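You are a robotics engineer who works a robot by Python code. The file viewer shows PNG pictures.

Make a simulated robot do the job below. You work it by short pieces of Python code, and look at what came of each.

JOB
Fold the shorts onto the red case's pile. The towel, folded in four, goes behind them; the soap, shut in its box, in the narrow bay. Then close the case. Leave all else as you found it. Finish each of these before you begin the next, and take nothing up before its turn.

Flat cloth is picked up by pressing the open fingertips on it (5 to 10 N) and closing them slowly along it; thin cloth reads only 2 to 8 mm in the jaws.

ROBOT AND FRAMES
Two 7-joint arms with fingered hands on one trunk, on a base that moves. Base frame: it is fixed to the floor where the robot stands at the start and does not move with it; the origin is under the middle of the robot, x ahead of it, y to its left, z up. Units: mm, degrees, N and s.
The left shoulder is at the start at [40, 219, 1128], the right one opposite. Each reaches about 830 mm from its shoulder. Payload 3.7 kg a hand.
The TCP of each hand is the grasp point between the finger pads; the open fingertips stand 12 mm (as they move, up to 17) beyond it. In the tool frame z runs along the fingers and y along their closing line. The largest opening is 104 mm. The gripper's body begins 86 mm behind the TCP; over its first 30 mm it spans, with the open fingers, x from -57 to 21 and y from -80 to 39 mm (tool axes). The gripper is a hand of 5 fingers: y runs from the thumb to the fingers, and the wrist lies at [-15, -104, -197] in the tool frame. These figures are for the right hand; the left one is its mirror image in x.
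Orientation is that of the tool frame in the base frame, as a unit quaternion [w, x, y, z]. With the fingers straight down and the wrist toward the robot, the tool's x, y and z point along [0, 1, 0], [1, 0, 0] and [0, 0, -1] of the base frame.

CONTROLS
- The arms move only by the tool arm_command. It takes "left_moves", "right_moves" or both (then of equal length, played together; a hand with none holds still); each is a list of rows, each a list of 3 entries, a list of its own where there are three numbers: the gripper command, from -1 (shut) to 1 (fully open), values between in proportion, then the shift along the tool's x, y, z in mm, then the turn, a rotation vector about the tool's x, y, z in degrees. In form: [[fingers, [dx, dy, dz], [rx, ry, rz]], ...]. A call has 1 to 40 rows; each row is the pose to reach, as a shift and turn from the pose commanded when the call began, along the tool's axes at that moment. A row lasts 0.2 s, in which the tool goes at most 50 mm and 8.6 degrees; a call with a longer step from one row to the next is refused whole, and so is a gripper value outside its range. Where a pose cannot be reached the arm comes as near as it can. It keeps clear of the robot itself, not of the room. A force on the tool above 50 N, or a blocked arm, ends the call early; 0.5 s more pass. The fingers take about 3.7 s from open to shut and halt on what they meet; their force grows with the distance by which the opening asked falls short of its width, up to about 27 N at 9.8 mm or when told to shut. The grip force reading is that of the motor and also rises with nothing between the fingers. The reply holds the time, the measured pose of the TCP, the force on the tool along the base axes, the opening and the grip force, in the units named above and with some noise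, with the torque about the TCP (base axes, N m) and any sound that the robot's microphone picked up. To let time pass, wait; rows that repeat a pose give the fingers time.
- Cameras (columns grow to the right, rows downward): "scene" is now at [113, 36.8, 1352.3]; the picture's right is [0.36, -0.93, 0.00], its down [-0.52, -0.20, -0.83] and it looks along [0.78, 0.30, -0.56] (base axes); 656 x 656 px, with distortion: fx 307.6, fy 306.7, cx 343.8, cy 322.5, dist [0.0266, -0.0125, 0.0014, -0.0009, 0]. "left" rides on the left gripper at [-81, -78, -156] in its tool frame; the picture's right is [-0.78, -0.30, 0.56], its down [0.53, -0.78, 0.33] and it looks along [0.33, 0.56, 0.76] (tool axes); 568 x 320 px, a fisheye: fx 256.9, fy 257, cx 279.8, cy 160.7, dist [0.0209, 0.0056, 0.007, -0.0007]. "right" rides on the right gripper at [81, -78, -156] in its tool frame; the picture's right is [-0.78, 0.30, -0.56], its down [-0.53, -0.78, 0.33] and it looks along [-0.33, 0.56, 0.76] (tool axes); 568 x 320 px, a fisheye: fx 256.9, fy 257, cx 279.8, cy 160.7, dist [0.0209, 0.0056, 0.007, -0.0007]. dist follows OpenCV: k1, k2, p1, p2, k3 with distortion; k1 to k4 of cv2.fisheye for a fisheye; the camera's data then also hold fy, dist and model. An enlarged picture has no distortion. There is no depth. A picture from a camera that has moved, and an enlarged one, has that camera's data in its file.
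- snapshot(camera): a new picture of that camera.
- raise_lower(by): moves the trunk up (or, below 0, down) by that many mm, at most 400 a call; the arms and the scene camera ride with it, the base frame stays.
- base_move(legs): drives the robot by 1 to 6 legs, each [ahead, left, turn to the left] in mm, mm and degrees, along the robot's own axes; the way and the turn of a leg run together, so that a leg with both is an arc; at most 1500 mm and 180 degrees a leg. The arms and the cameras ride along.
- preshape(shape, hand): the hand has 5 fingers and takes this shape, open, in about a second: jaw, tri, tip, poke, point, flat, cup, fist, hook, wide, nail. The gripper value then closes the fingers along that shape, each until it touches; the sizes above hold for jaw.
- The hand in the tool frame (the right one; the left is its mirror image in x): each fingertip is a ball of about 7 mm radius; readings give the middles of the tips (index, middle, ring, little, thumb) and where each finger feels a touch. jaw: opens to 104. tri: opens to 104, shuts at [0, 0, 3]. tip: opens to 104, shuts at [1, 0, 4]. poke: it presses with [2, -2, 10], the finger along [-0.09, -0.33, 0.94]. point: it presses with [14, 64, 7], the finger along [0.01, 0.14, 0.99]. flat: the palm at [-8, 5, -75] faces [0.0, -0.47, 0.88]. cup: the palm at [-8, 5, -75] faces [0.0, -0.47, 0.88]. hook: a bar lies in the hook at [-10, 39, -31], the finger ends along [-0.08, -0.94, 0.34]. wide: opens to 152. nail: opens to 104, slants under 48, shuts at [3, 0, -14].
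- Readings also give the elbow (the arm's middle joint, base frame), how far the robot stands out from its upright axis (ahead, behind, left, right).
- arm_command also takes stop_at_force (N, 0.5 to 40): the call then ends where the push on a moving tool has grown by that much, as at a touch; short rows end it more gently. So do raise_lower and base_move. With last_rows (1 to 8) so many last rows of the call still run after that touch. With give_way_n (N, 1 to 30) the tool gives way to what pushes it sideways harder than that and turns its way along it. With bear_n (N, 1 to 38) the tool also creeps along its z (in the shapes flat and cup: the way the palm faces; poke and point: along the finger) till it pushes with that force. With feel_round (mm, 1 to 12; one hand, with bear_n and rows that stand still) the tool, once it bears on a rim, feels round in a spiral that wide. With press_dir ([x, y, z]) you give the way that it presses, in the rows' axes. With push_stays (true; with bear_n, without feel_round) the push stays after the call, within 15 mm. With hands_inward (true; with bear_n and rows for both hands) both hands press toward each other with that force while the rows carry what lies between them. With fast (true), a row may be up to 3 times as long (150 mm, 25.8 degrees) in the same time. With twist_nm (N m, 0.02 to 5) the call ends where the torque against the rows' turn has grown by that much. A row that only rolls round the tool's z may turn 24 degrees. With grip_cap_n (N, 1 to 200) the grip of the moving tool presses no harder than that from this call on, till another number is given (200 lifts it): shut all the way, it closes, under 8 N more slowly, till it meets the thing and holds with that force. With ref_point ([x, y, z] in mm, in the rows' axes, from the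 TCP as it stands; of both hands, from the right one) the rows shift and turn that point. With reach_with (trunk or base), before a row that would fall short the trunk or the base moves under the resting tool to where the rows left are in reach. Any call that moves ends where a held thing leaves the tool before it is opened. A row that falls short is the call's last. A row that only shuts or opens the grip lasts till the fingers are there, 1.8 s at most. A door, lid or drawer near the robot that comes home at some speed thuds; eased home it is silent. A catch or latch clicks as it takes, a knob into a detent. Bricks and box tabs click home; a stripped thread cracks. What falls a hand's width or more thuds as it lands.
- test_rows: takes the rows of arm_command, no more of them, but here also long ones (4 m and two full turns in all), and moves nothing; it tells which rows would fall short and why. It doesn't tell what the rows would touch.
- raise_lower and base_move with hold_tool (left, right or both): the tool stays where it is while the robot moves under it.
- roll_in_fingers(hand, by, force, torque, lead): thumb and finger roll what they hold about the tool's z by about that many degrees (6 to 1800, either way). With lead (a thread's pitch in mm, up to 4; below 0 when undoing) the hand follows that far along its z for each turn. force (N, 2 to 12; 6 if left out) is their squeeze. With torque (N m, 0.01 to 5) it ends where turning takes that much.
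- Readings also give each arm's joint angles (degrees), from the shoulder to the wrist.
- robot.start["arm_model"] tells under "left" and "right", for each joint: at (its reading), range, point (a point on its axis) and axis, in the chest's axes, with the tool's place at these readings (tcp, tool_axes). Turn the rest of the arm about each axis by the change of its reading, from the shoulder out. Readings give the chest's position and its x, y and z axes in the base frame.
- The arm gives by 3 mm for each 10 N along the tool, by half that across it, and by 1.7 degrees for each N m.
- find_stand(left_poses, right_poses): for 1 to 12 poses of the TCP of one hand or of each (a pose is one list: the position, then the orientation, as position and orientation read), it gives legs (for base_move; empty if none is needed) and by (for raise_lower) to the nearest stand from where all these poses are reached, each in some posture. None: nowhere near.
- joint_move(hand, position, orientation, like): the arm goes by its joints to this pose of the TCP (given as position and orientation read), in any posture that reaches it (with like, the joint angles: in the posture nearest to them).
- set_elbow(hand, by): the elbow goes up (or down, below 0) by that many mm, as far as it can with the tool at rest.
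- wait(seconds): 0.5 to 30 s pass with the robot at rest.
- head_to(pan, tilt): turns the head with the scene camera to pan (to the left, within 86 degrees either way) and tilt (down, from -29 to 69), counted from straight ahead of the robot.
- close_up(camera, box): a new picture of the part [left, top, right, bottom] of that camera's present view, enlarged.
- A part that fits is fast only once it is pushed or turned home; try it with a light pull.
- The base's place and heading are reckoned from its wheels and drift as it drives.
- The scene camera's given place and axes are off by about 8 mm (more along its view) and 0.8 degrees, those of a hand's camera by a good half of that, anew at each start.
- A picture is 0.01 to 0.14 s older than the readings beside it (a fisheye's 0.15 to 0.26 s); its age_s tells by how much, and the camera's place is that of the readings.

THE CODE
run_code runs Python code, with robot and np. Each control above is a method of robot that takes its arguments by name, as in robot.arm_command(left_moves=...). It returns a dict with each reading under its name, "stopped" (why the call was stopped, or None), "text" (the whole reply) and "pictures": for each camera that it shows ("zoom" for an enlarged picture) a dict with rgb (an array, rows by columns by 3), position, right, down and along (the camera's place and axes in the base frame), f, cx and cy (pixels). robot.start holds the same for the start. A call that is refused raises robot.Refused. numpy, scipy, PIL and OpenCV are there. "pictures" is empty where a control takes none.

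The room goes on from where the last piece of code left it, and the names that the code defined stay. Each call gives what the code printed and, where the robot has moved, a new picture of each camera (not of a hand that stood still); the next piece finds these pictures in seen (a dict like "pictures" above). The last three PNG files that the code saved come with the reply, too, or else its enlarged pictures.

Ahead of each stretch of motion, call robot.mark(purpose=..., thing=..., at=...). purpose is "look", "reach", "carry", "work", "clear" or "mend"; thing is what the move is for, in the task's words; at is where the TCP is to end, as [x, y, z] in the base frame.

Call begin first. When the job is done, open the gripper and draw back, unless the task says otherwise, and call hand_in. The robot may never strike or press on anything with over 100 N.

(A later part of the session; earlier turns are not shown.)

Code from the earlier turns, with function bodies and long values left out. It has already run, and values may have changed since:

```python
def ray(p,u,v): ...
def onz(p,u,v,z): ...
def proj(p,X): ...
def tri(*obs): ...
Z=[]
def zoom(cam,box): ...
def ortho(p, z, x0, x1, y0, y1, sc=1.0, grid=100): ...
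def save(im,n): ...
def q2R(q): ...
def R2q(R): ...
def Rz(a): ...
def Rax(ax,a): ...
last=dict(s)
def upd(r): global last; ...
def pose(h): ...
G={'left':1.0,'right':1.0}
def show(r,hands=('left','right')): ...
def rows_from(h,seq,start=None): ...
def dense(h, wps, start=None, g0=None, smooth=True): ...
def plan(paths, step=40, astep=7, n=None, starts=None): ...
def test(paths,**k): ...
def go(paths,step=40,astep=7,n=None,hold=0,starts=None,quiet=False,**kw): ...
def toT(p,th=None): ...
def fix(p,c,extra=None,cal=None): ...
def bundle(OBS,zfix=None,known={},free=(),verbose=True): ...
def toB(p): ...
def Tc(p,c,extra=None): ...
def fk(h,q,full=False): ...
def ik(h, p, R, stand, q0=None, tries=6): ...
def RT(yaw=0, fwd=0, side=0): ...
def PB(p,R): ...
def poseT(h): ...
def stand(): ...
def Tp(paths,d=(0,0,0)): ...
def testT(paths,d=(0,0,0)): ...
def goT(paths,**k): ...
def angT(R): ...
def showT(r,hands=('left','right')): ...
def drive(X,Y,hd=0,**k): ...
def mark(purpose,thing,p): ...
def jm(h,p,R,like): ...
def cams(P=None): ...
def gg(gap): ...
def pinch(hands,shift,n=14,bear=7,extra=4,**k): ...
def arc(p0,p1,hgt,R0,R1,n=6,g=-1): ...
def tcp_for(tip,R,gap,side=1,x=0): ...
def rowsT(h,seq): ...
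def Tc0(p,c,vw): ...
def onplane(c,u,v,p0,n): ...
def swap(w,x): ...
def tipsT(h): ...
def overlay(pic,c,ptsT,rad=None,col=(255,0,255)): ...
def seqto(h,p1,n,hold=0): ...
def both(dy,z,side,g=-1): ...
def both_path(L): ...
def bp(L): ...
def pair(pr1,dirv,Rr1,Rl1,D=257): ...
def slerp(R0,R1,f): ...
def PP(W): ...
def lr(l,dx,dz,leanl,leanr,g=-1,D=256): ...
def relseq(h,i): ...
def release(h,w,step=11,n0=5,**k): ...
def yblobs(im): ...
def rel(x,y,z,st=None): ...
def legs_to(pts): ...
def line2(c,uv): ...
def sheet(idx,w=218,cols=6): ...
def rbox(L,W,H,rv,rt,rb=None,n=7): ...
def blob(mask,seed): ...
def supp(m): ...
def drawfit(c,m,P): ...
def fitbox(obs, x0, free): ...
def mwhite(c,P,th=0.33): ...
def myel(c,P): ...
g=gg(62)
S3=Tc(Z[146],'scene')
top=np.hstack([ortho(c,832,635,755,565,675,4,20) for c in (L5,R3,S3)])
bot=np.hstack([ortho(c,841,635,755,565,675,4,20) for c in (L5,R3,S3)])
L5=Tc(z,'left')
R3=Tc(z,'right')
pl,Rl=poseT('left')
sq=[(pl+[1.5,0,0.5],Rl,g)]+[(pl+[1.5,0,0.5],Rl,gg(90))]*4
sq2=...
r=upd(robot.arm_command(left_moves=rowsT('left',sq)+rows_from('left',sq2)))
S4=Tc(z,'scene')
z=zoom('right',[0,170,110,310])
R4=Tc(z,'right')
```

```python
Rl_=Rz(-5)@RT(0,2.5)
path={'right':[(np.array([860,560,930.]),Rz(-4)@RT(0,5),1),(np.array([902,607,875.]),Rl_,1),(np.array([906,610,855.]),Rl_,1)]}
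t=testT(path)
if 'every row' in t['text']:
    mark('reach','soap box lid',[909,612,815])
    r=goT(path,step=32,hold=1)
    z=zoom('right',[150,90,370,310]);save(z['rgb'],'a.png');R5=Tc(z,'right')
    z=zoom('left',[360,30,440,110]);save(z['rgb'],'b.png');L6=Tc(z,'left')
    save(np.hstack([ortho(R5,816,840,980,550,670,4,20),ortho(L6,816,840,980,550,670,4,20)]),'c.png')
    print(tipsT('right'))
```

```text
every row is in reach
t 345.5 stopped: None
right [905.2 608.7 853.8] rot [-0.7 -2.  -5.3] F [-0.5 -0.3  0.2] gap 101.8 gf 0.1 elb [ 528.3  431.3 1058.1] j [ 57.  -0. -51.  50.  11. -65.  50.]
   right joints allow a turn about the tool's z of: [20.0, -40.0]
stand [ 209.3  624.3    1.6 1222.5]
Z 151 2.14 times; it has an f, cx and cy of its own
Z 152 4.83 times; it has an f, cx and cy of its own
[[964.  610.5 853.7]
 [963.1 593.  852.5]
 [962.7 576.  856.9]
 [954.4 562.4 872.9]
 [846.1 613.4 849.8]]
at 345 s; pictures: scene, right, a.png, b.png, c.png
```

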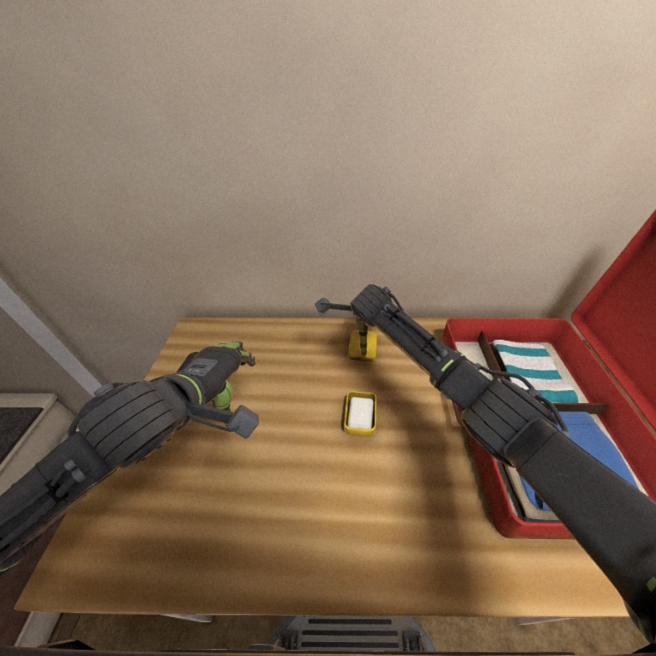

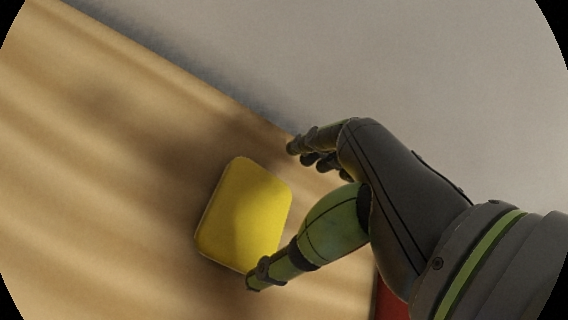

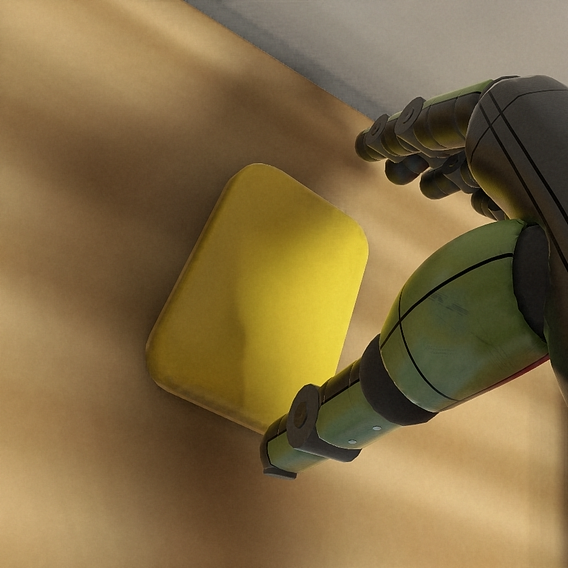

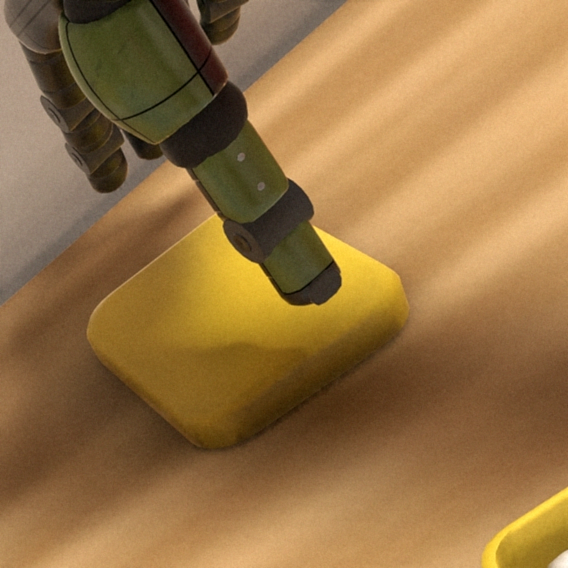

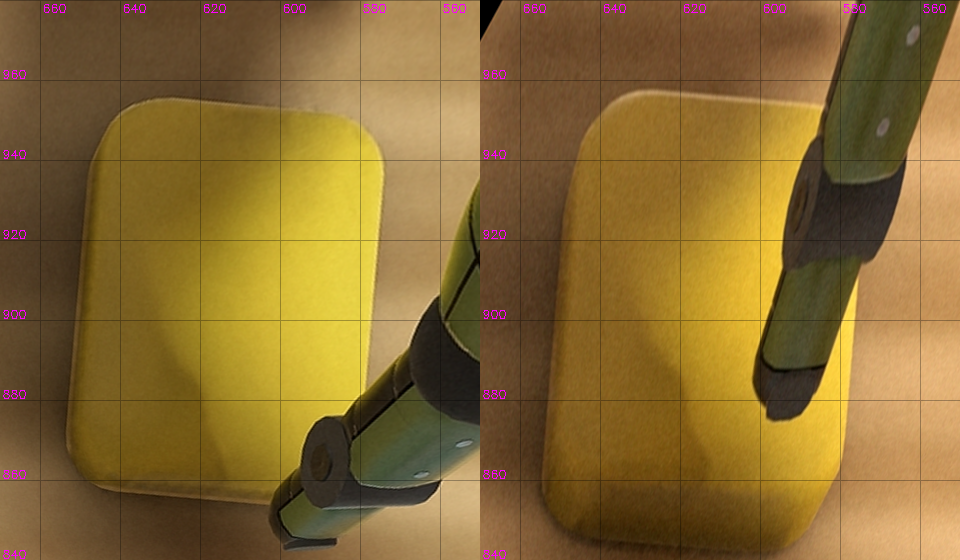

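```python
p,R=poseT('right')
pg=np.array([905.3,614.5,815.]);Rl_=Rz(-5)@RT(0,2.5)
mark('reach','soap box lid',pg)
r=goT({'right':[(pg+[0,0,20],Rl_,1),(pg,Rl_,1)]},step=5,stop_at_force=4)
z=zoom('right',[170,90,390,310]);save(z['rgb'],'a.png')
z=zoom('left',[360,30,440,110]);save(z['rgb'],'b.png');print(tipsT('right'))
```

```text
t 348.5 stopped: None
right [906.5 615.4 815.7] rot [-0.  -2.5 -4.8] F [-0.5 -0.2  0.3] gap 101.8 gf 0.0 elb [ 540.6  430.1 1080. ] j [ 63.   1. -73.  42.  25. -55.  61.]
   right joints allow a turn about the tool's z of: [0.0, -20.0]
stand [ 209.3  624.3    1.6 1222.2]
Z 153 2.16 times; it has an f, cx and cy of its own
Z 154 4.83 times; it has an f, cx and cy of its own
[[965.3 617.8 816.2]
 [964.6 600.3 814.8]
 [964.2 583.3 819. ]
 [955.9 569.4 834.8]
 [847.4 619.7 811.2]]
at 349 s; pictures: scene, right, a.png, b.png
```

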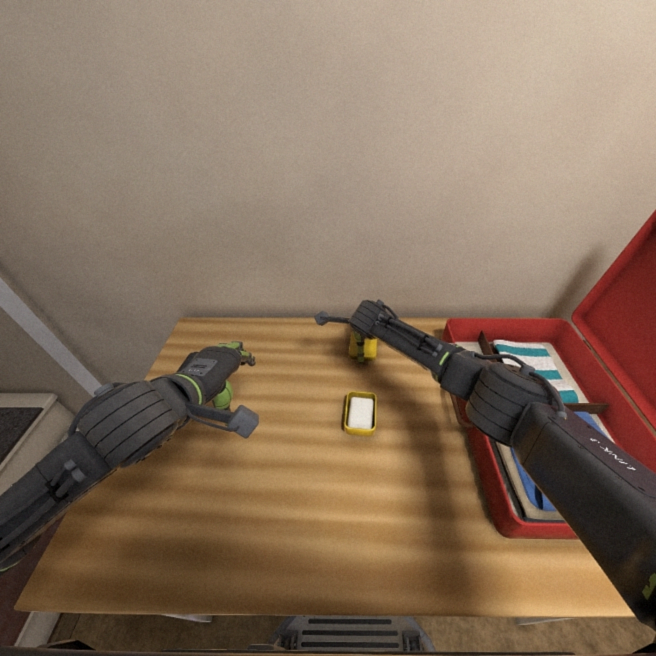

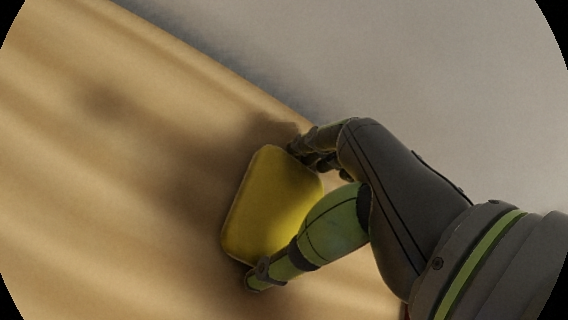

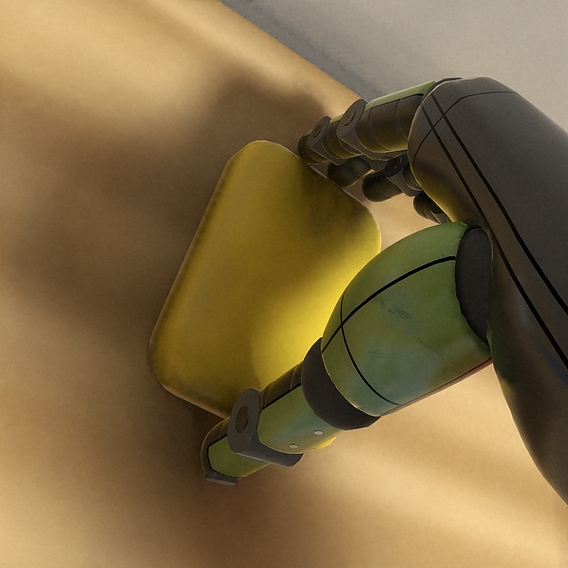

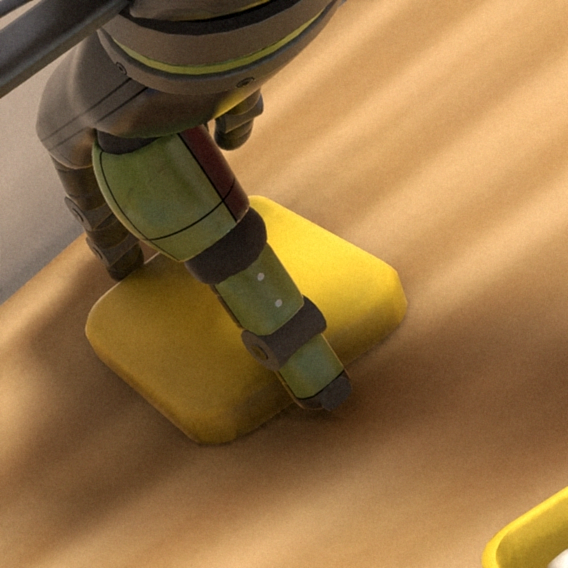

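```python
for lean,x in ((1.5,905),(1.0,905),(0.5,905),(0.5,903)):
    print(lean,x,end=' ');t=testT({'right':[(np.array([x,614.5,813.]),Rz(-5)@RT(0,lean),1)]})
R6=Tc(Z[153],'right');L7=Tc(Z[154],'left')
print('index',tri((R6,314,148),(L7,124,262)),'thumb',tri((R6,221,455),(L7,322,388)))
print('lid corners',tri((R6,258,141),(L7,86,335)),tri((R6,381,238),(L7,258,197)),tri((R6,157,378),(L7,205,443)))
```

```text
1.5 905 every row is in reach
1.0 905 every row is in reach
0.5 905 every row is in reach
0.5 903 every row is in reach
index (array([960.5, 616.7, 820.5]), [0.1, 0.1]) thumb (array([848.3, 618.8, 811. ]), [0.3, 0.3])
lid corners (array([956.4, 639. , 810. ]), [2.8, 2.8]) (array([940.8, 575. , 817.8]), [0.1, 0.1]) (array([861.4, 648.6, 812.3]), [2.6, 2.6])
at 349 s; pictures: scene
```

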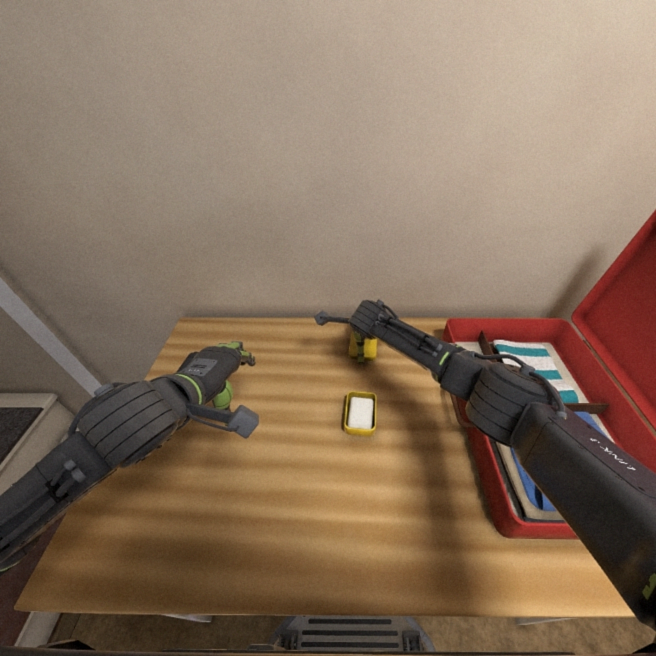

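```python
Rl_=Rz(-5)@RT(0,0.3);pg=np.array([905,614.5,813.])
r=goT({'right':[(pg,Rl_,1)]},n=2,stop_at_force=3)
r=upd(robot.arm_command(right_moves=[[gg(82),[0,0,0],[0,0,0]]]*2,grip_cap_n=12));G['right']=gg(82);showT(r,('right',))
z=zoom('right',[170,90,390,310]);save(z['rgb'],'a.png')
z=zoom('left',[360,30,440,110]);save(z['rgb'],'b.png');print(tipsT('right'))
```

```text
t 349.5 stopped: None
right [904.3 614.6 813.6] rot [ 0.2 -0.1 -5. ] F [-0.5 -0.   0.6] gap 101.8 gf 0.0 elb [ 541.5  436.4 1082.8] j [ 63.  -0. -72.  40.  28. -55.  58.]
   right_touch: [[7.1, 50.0, -4.3], -, -, -, -]
   right joints allow a turn about the tool's z of: [0.0, -20.0]
stand [ 209.3  624.3    1.6 1222.2]
t 350.6 stopped: None
right [904.2 615.2 814.7] rot [ 0.2 -0.  -5. ] F [-0.1 -0.5  2.4] gap 95.7 gf 11.7 elb [ 542.7  435.7 1082.8] j [ 63.  -0. -72.  40.  28. -55.  58.]
   left_mean force: [-0.3, 0.91, -0.61]
   right_mean force: [-0.48, -0.37, 1.22]
   right_touch: [[7.5, 48.8, -1.9], [-10.3, 49.9, 4.8], [-27.9, 48.4, -0.3], -, [0.6, -50.7, -2.1]]
   right joints allow a turn about the tool's z of: [0.0, -20.0]
stand [ 209.3  624.3    1.6 1222.3]
Z 155 2.16 times; it has an f, cx and cy of its own
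Z 156 4.83 times; it has an f, cx and cy of its own
[[957.8 616.3 810.3]
 [958.4 599.6 809.5]
 [957.1 583.9 814.5]
 [946.4 569.3 828.9]
 [846.6 619.7 813.2]]
at 351 s; pictures: scene, right, a.png, b.png
```

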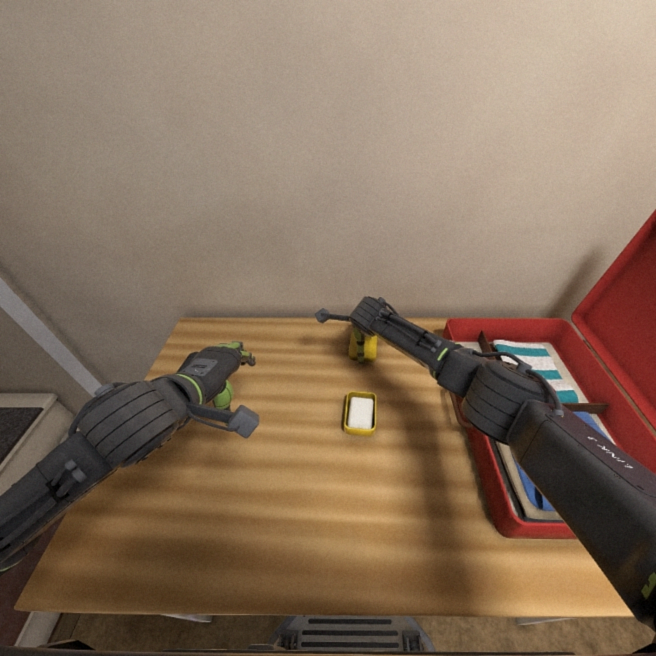

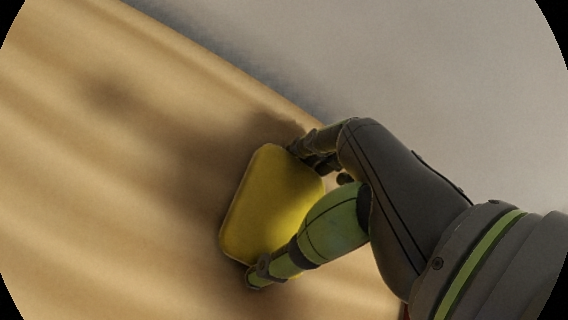

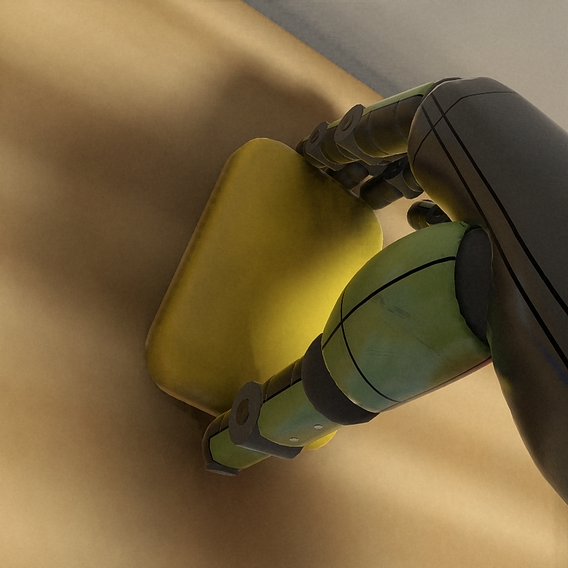

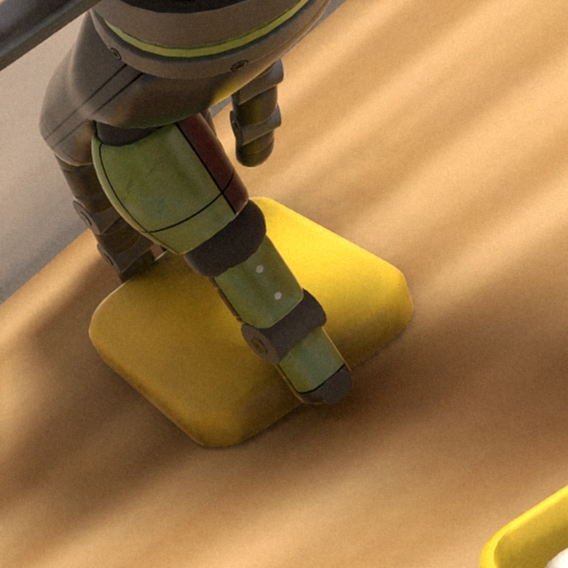

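```python
p,R=poseT('right');g=gg(82)
Rb=Rz(-3)@RT(0,0.2)
path={'right':[(p+[-6,0,30],R,g),(np.array([830,617,875.]),Rz(-4)@RT(0,0.2),g),(np.array([725,620,875.]),Rb,g),(np.array([700,620.5,857.]),Rb,g)]}
t=testT(path)
if 'every row' in t['text']:
    mark('carry','soap box lid',[700,620,840])
    r=goT(path,step=24,hold=2)
    z=zoom('right',[190,120,350,300]);save(z['rgb'],'a.png');R7=Tc(z,'right')
    z=zoom('left',[425,70,535,180]);save(z['rgb'],'b.png');L8=Tc(z,'left')
    z=zoom('scene',[320,365,400,445]);save(z['rgb'],'c.png');S5=Tc(z,'scene')
```

```text
every row is in reach
t 354.0 stopped: None
right [700.  619.  853.5] rot [ 0.2 -0.9 -3.1] F [-0.4 -0.3  0.1] gap 94.7 gf 12.1 elb [ 507.   320.2 1045. ] j [ 54.  21. -80. 105.  18. -90.  83.]
   left_mean force: [-0.29, 0.94, -0.63]
   right_mean force: [-0.34, -0.37, 0.0]
   right_touch: [[6.2, 49.6, -0.8], [-11.2, 49.3, 4.1], [-27.8, 49.6, -0.3], -, [-1.0, -50.2, -0.7]]
   right joints allow a turn about the tool's z of: [120.0, -180.0]
stand [ 209.3  624.3    1.6 1223.4]
Z 157 2.80 times; it has an f, cx and cy of its own
Z 158 2.45 times; it has an f, cx and cy of its own
Z 159 8.21 times; it has an f, cx and cy of its own
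at 354 s; pictures: scene, right, a.png, b.png, c.png
```

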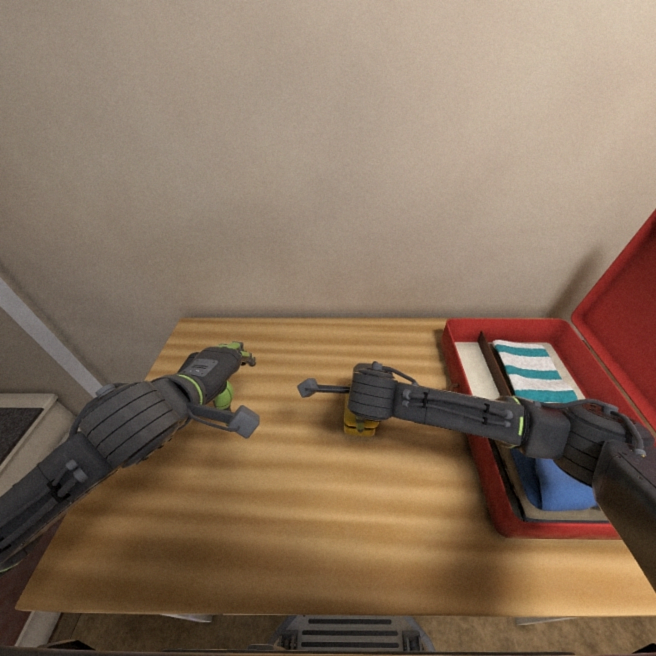

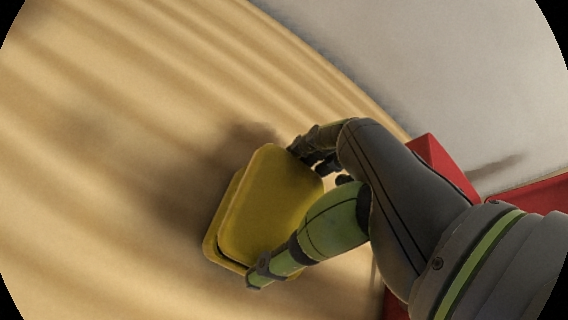

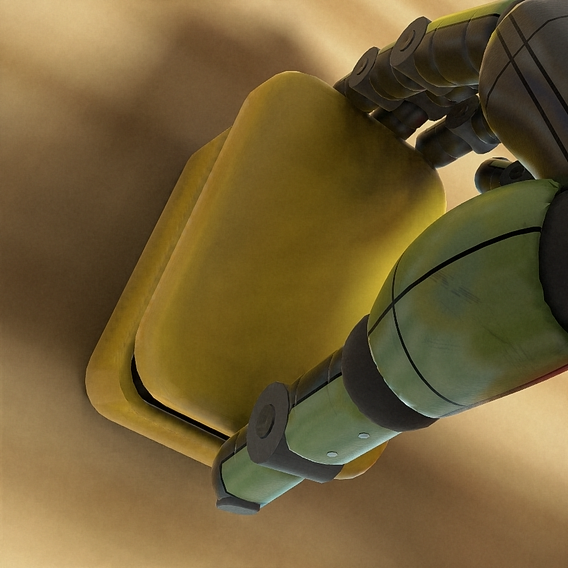

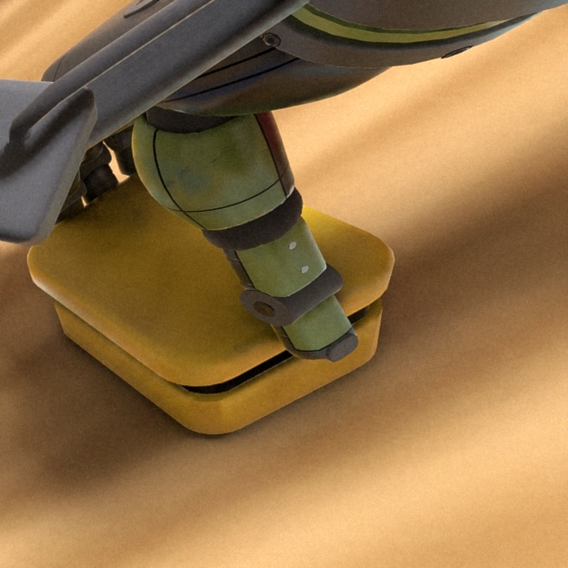

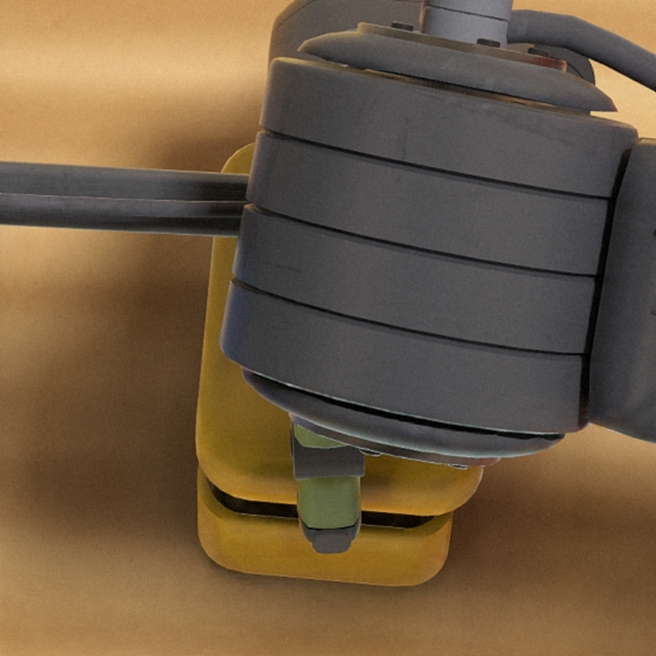

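```python
def br(im): return np.clip((im/255.)**0.7*255*1.1,0,255).astype(np.uint8)
top=np.hstack([ortho(c,832,635,755,570,670,5,10) for c in (R7,L8,S5)])
bot=np.hstack([ortho(c,841,635,755,570,670,5,10) for c in (R7,L8,S5)])
save(br(np.vstack([top,bot])),'a.png')
print(R7['position'],L8['position'],S5['position'])
```

```text
[ 622.2  704.5 1011.1] [ 519.5  756.6 1113.8] [ 347.6  636.9 1431.7]
at 354 s; pictures: a.png
```

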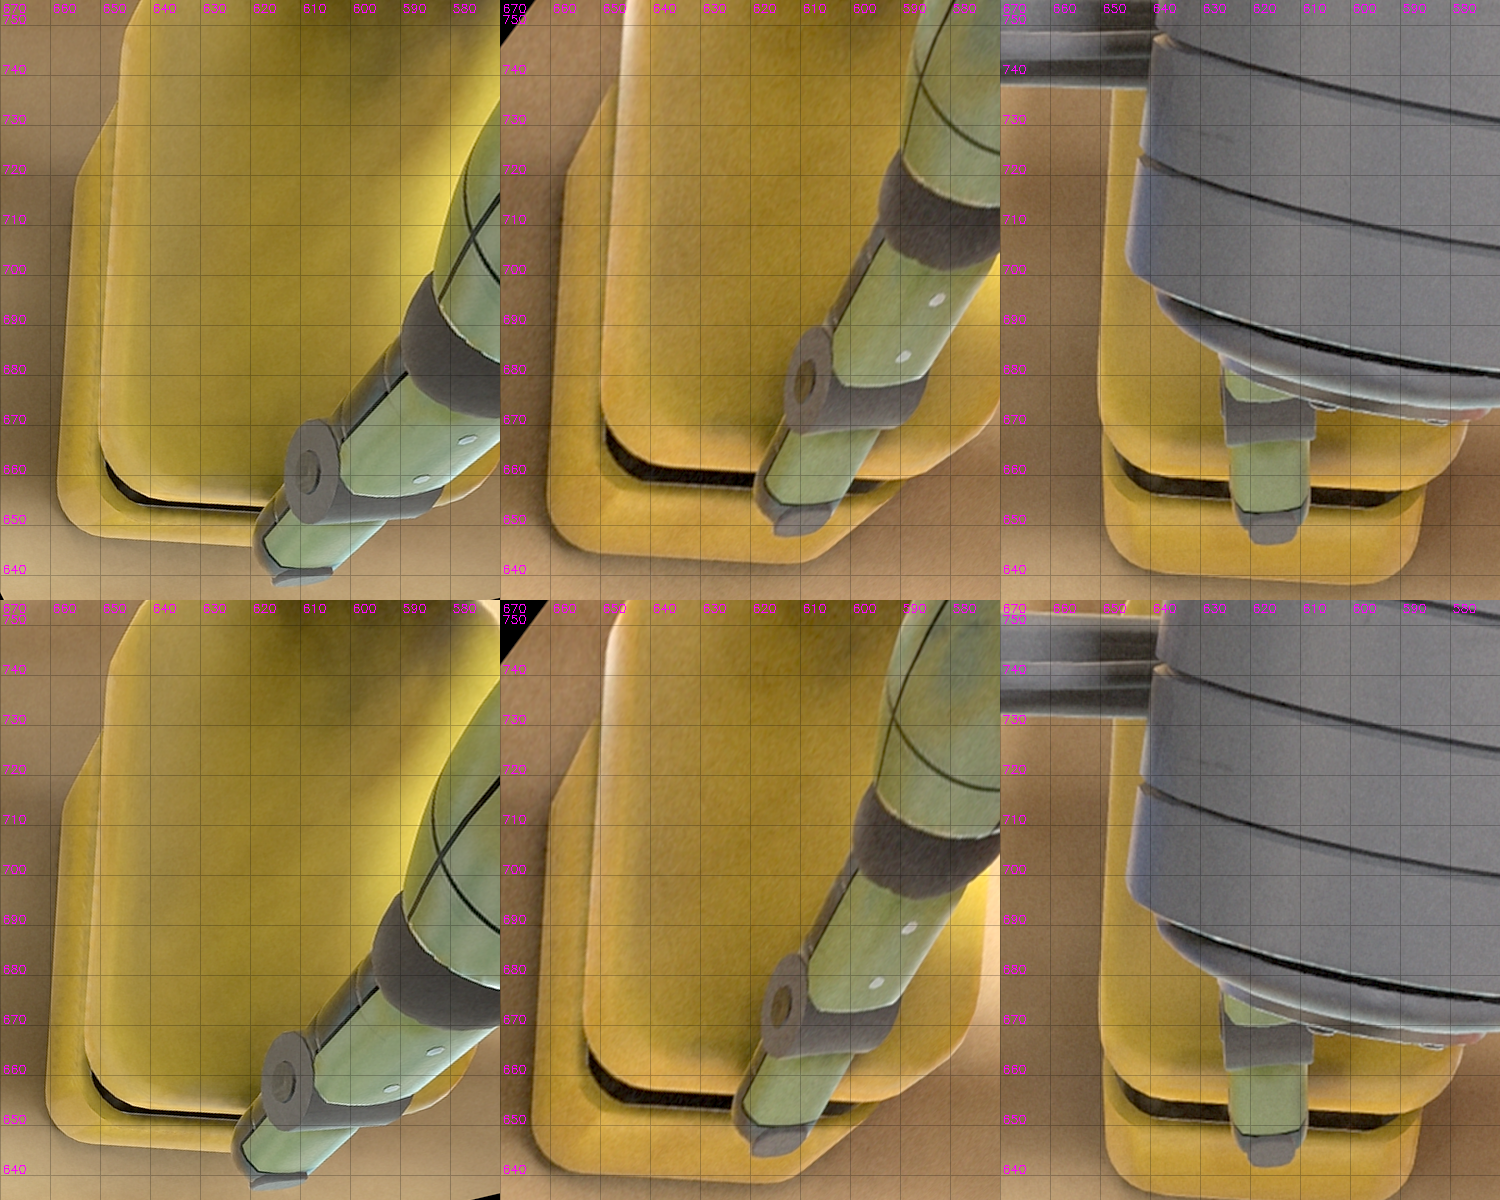

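```python
p,R=poseT('right')
r=goT({'right':[(p+[-6,2.3,-5],R,g)]},n=2,hold=1)
z=zoom('right',[190,120,350,300]);R7=Tc(z,'right')
z=zoom('left',[425,70,535,180]);save(z['rgb'],'b.png');L8=Tc(z,'left')
z=zoom('scene',[320,365,400,445]);save(z['rgb'],'c.png');S5=Tc(z,'scene')
save(br(np.hstack([ortho(c,832,635,755,570,670,5,10) for c in (R7,L8,S5)])),'a.png')
```

```text
t 354.7 stopped: None
right [694.4 621.5 848.5] rot [ 0.2 -0.9 -3.1] F [-0.4 -0.3  0.7] gap 94.6 gf 12.4 elb [ 504.4  322.1 1041. ] j [ 53.  20. -81. 105.  16. -90.  84.]
   right_touch: [[6.8, 49.2, -1.1], [-11.0, 49.3, 3.9], [-28.1, 50.6, -0.1], -, [0.4, -49.9, -1.4]]
   right joints allow a turn about the tool's z of: [120.0, -190.0]
stand [ 209.3  624.3    1.6 1223.4]
Z 160 2.80 times; it has an f, cx and cy of its own
Z 161 2.45 times; it has an f, cx and cy of its own
Z 162 8.21 times; it has an f, cx and cy of its own
at 355 s; pictures: scene, right, b.png, c.png, a.png
```

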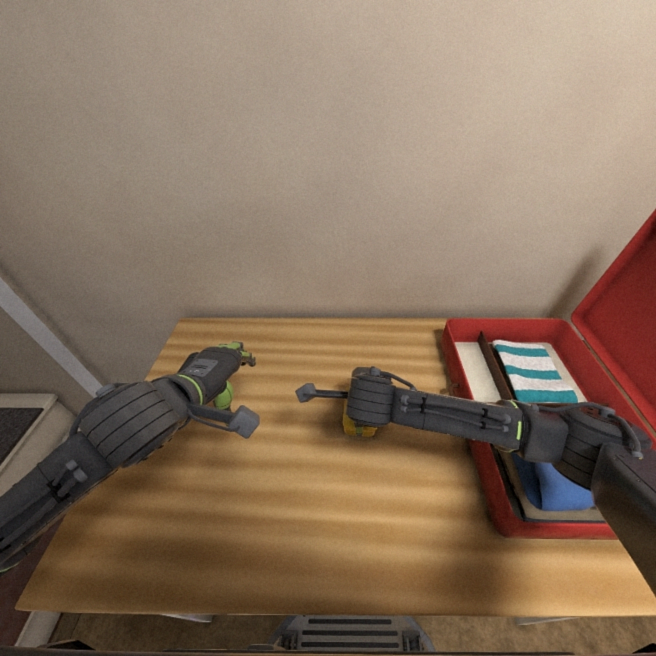

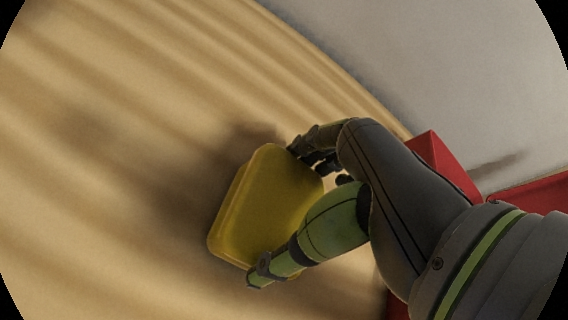

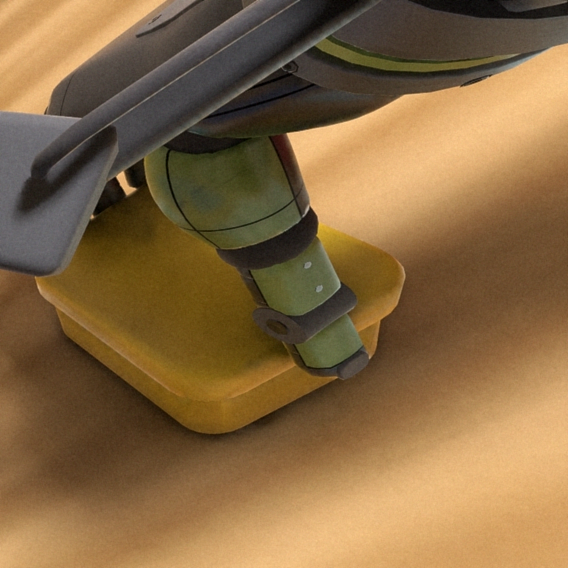

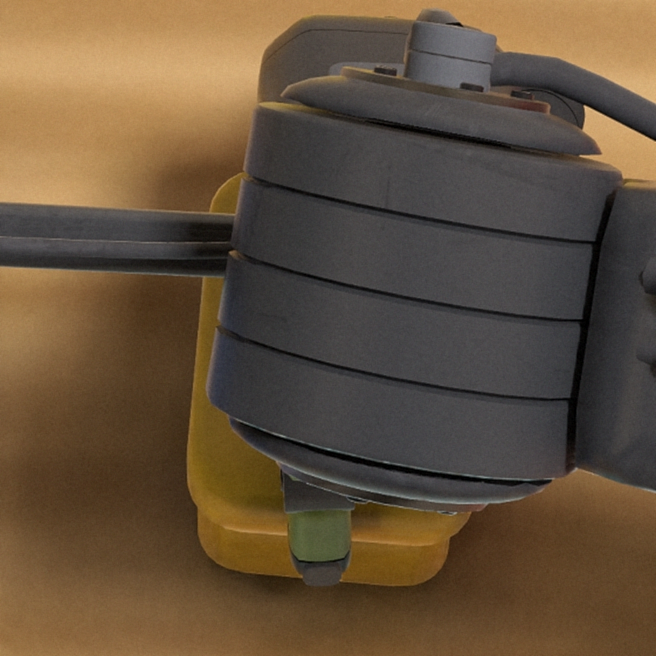

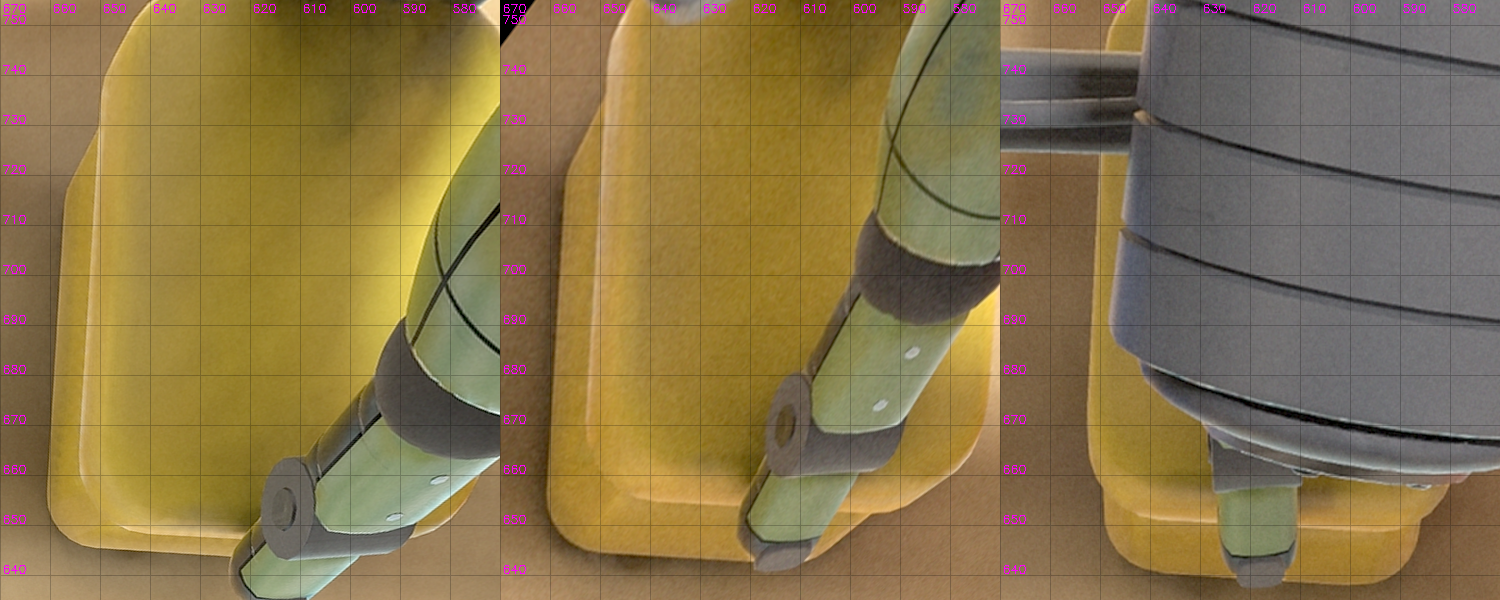

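```python
p,R=poseT('right')
mark('work','soap box lid',p+[0,0,-12])
r=upd(robot.arm_command(right_moves=rowsT('right',[(p+[-0.6,0.5,-1],R,g)]*8),bear_n=8));showT(r,('right',))
z=zoom('left',[425,70,535,180]);save(z['rgb'],'b.png');L8=Tc(z,'left')
z=zoom('scene',[320,365,400,445]);save(z['rgb'],'c.png');S5=Tc(z,'scene')
```

```text
t 356.5 stopped: None
right [694.3 622.2 845.4] rot [ 0.3 -0.5 -3. ] F [ 0.5 -0.5  7.8] gap 94.3 gf 12.4 elb [ 503.5  322.4 1040. ] j [ 53.  20. -81. 104.  17. -89.  84.]
   left_mean force: [-0.31, 0.89, -0.58]
   right_mean force: [0.6, -0.56, 6.79]
   right_touch: [[5.0, 49.4, -2.6], [-10.9, 48.8, 3.1], [-27.6, 49.9, -0.6], -, [-0.3, -50.1, -2.4]]
   right joints allow a turn about the tool's z of: [120.0, -180.0]
stand [ 209.3  624.3    1.6 1223.5]
Z 163 2.45 times; it has an f, cx and cy of its own
Z 164 8.21 times; it has an f, cx and cy of its own
at 357 s; pictures: scene, right, b.png, c.png
```

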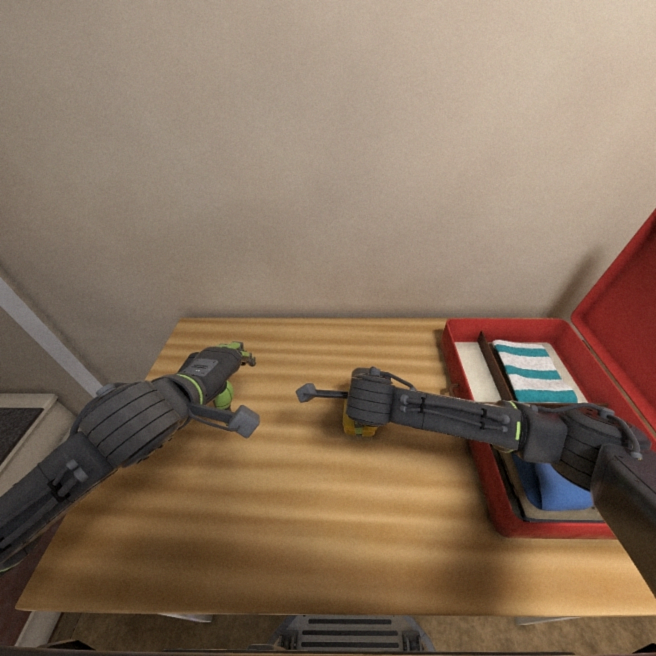

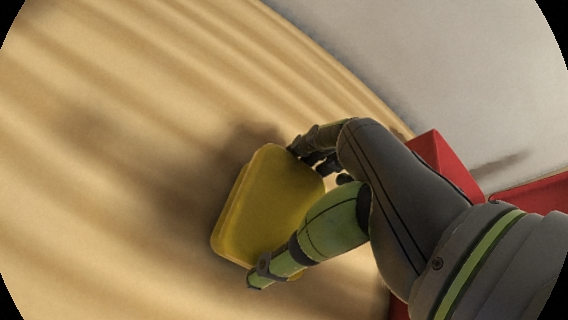

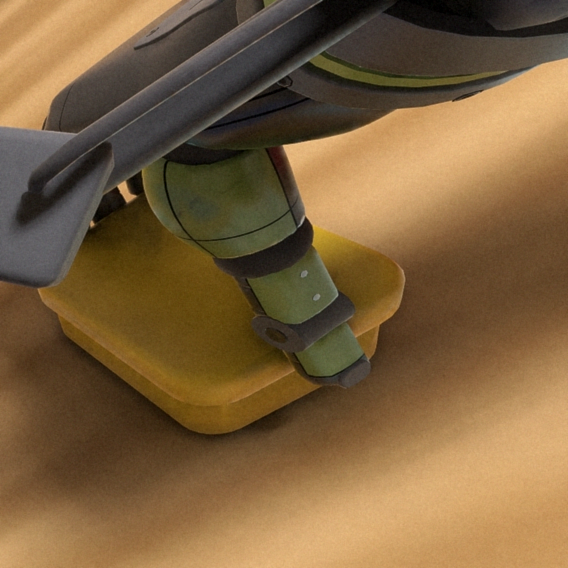

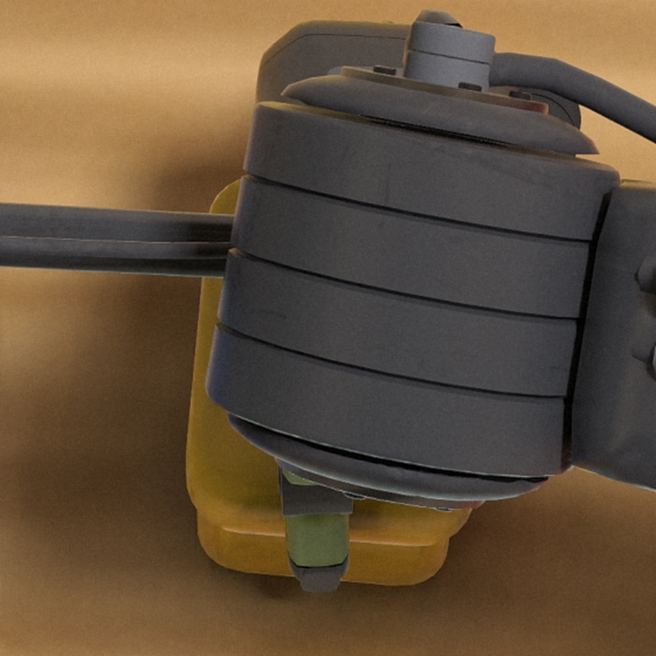

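```python
z=zoom('right',[190,120,350,300]);R7=Tc(z,'right')
Sa=Tc(Z[159],'scene');La=Tc(Z[158],'left');Ra=Tc(Z[157],'right')
def oo(c): return br(ortho(c,832,635,700,570,665,6,5))
save(np.vstack([np.hstack([oo(c) for c in cs]) for cs in ((S4,La,Ra),(S5,L8,R7))]),'a.png')
print(last['right_ft_torque'],toT(last['right_ft_torque']))
```

```text
Z 165 2.80 times; it has an f, cx and cy of its own
[-0.1, 0.28, 0.02] [-0.   0.3  0. ]
at 357 s; pictures: a.png
```

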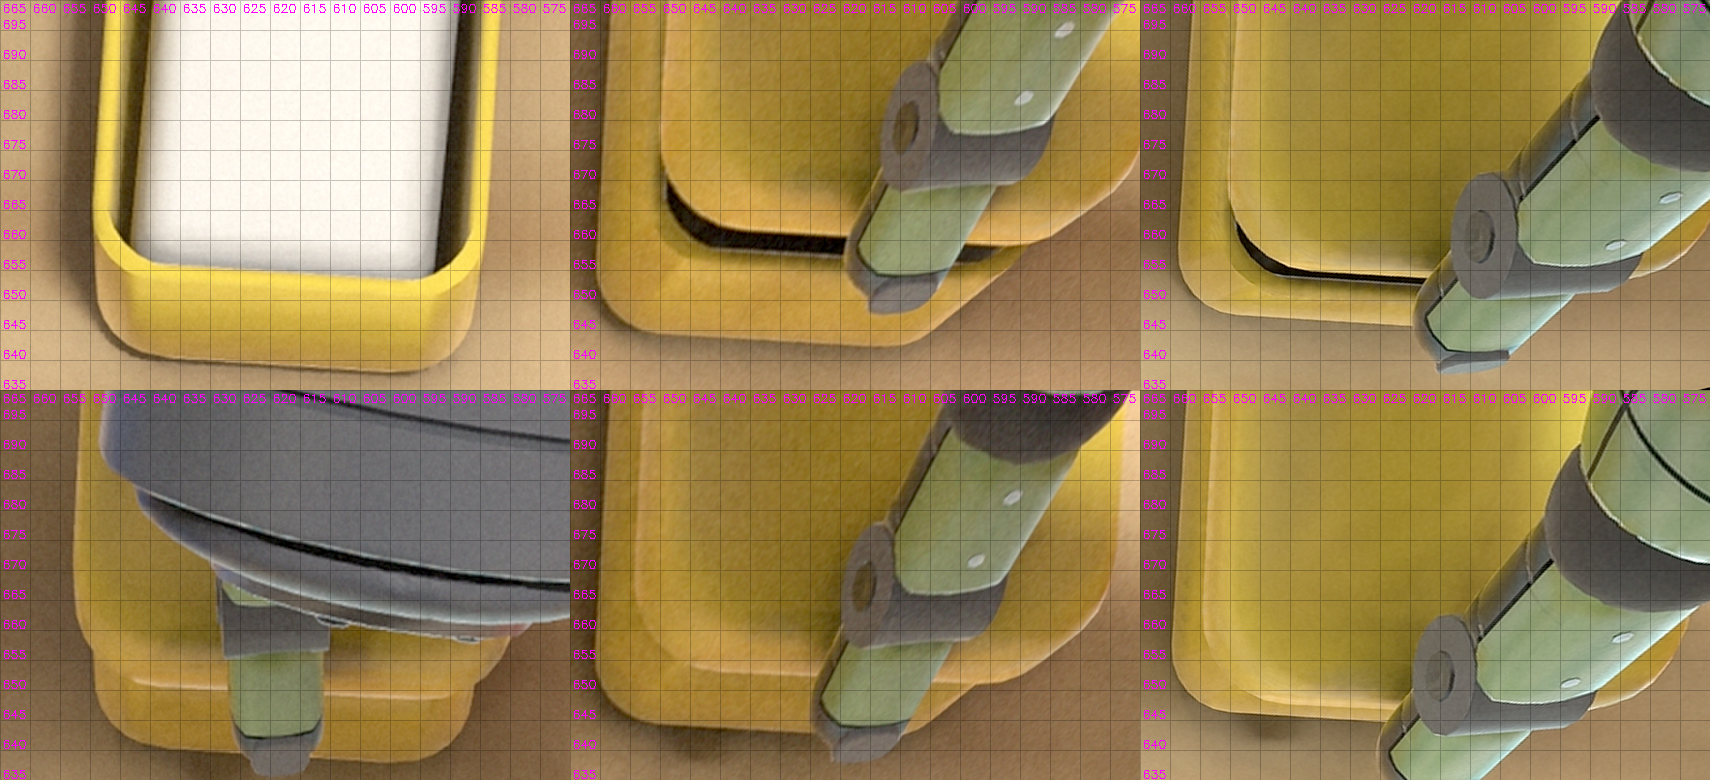

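```python
p,R=poseT('right')
r=upd(robot.arm_command(right_moves=rowsT('right',[(p+[0,0,2.5],R,g),(p+[-1.7,0,2.5],R,g)])));showT(r,('right',))
r=upd(robot.arm_command(right_moves=[[g,[0,0,0],[0,0,0]]]*8,bear_n=9));showT(r,('right',));print(toT(last['right_ft_torque']))
z=zoom('left',[425,70,535,180]);save(z['rgb'],'b.png');L8=Tc(z,'left')
z=zoom('scene',[320,365,400,445]);save(z['rgb'],'c.png');S5=Tc(z,'scene')
```

```text
t 357.3 stopped: None
right [692.5 621.8 844.5] rot [ 0.2 -0.9 -3.1] F [-0.1 -0.1  0.3] gap 94.9 gf 12.1 elb [ 502.5  322.9 1038.8] j [ 53.  20. -81. 105.  16. -90.  84.]
   right_touch: [[5.6, 49.1, -0.9], [-12.7, 48.6, 4.6], [-28.1, 49.4, 1.6], -, [-0.2, -50.8, -0.9]]
   right joints allow a turn about the tool's z of: [120.0, -210.0]
stand [ 209.3  624.3    1.6 1223.3]
t 359.2 stopped: None
right [692.4 622.3 834.5] rot [ 0.3 -0.8 -3.1] F [-0.7  0.   8. ] gap 94.5 gf 12.4 elb [ 499.8  323.7 1035. ] j [ 52.  20. -81. 104.  15. -88.  84.]
   left_mean force: [-0.31, 0.86, -0.59]
   right_mean force: [-0.65, -0.57, 5.39]
   right_touch: [[7.2, 48.8, -2.0], [-11.6, 49.3, 4.1], [-28.0, 48.9, 1.3], -, [0.6, -49.6, -3.3]]
   right joints allow a turn about the tool's z of: [130.0, -180.0]
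stand [ 209.3  624.3    1.6 1223.3]
[-0.   0.1  0. ]
Z 166 2.45 times; it has an f, cx and cy of its own
Z 167 8.21 times; it has an f, cx and cy of its own
at 359 s; pictures: scene, right, b.png, c.png
```

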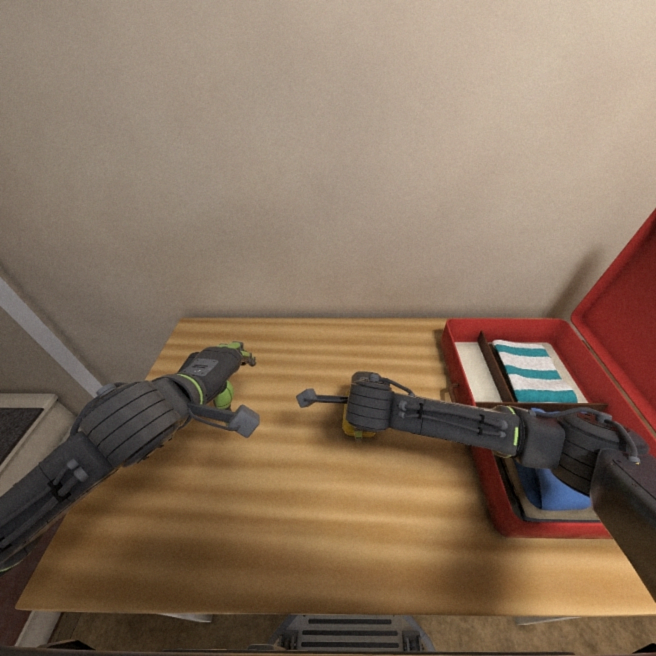

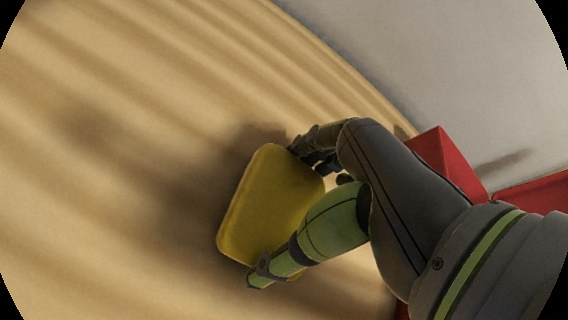

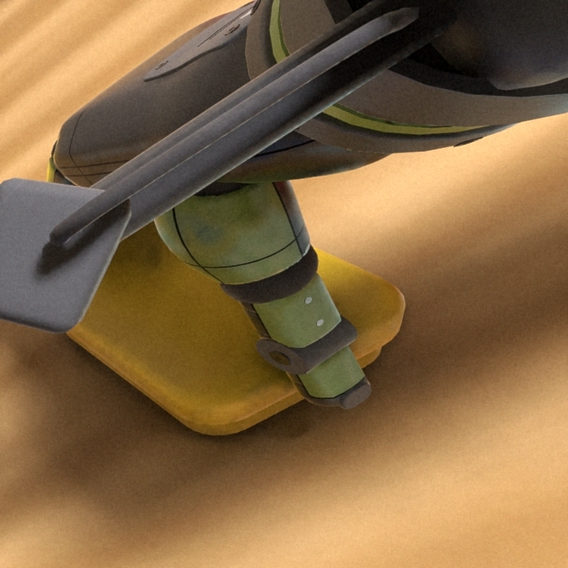

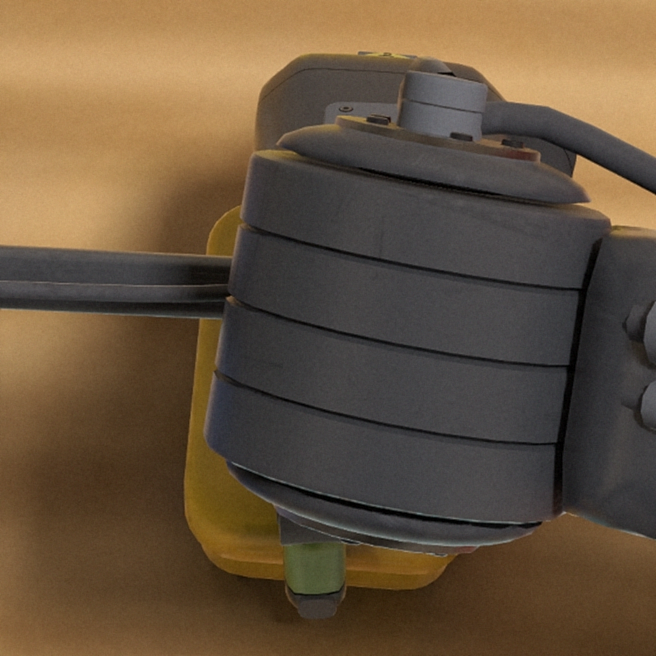

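```python
r=upd(robot.arm_command(right_moves=[[g,[0,0,0],[0,0,0]]]*8,bear_n=20,grip_cap_n=17));showT(r,('right',));print(toT(last['right_ft_torque']))
z=zoom('left',[425,70,535,180]);save(z['rgb'],'b.png');L8=Tc(z,'left')
z=zoom('scene',[320,365,400,445]);save(z['rgb'],'c.png');S5=Tc(z,'scene')
```

```text
t 360.9 stopped: None
right [693.4 623.1 830.9] rot [ 0.4 -0.8 -3.1] F [-3.3 -1.8 19.1] gap 91.8 gf 17.2 elb [ 499.1  324.9 1033. ] j [ 51.  20. -81. 102.  15. -87.  84.]
   left_mean force: [-0.35, 0.85, -0.53]
   right_mean force: [-2.21, -2.05, 16.65]
   right_touch: [[5.6, 47.9, -0.8], [-10.7, 48.5, 4.2], [-27.5, 49.1, -0.1], -, [-0.5, -50.4, -5.7]]
   right joints allow a turn about the tool's z of: [130.0, -170.0]
   heard: snap
stand [ 209.3  624.3    1.6 1223.5]
[ 0.   0.3 -0. ]
Z 168 2.45 times; it has an f, cx and cy of its own
Z 169 8.21 times; it has an f, cx and cy of its own
at 361 s; pictures: scene, right, b.png, c.png
```

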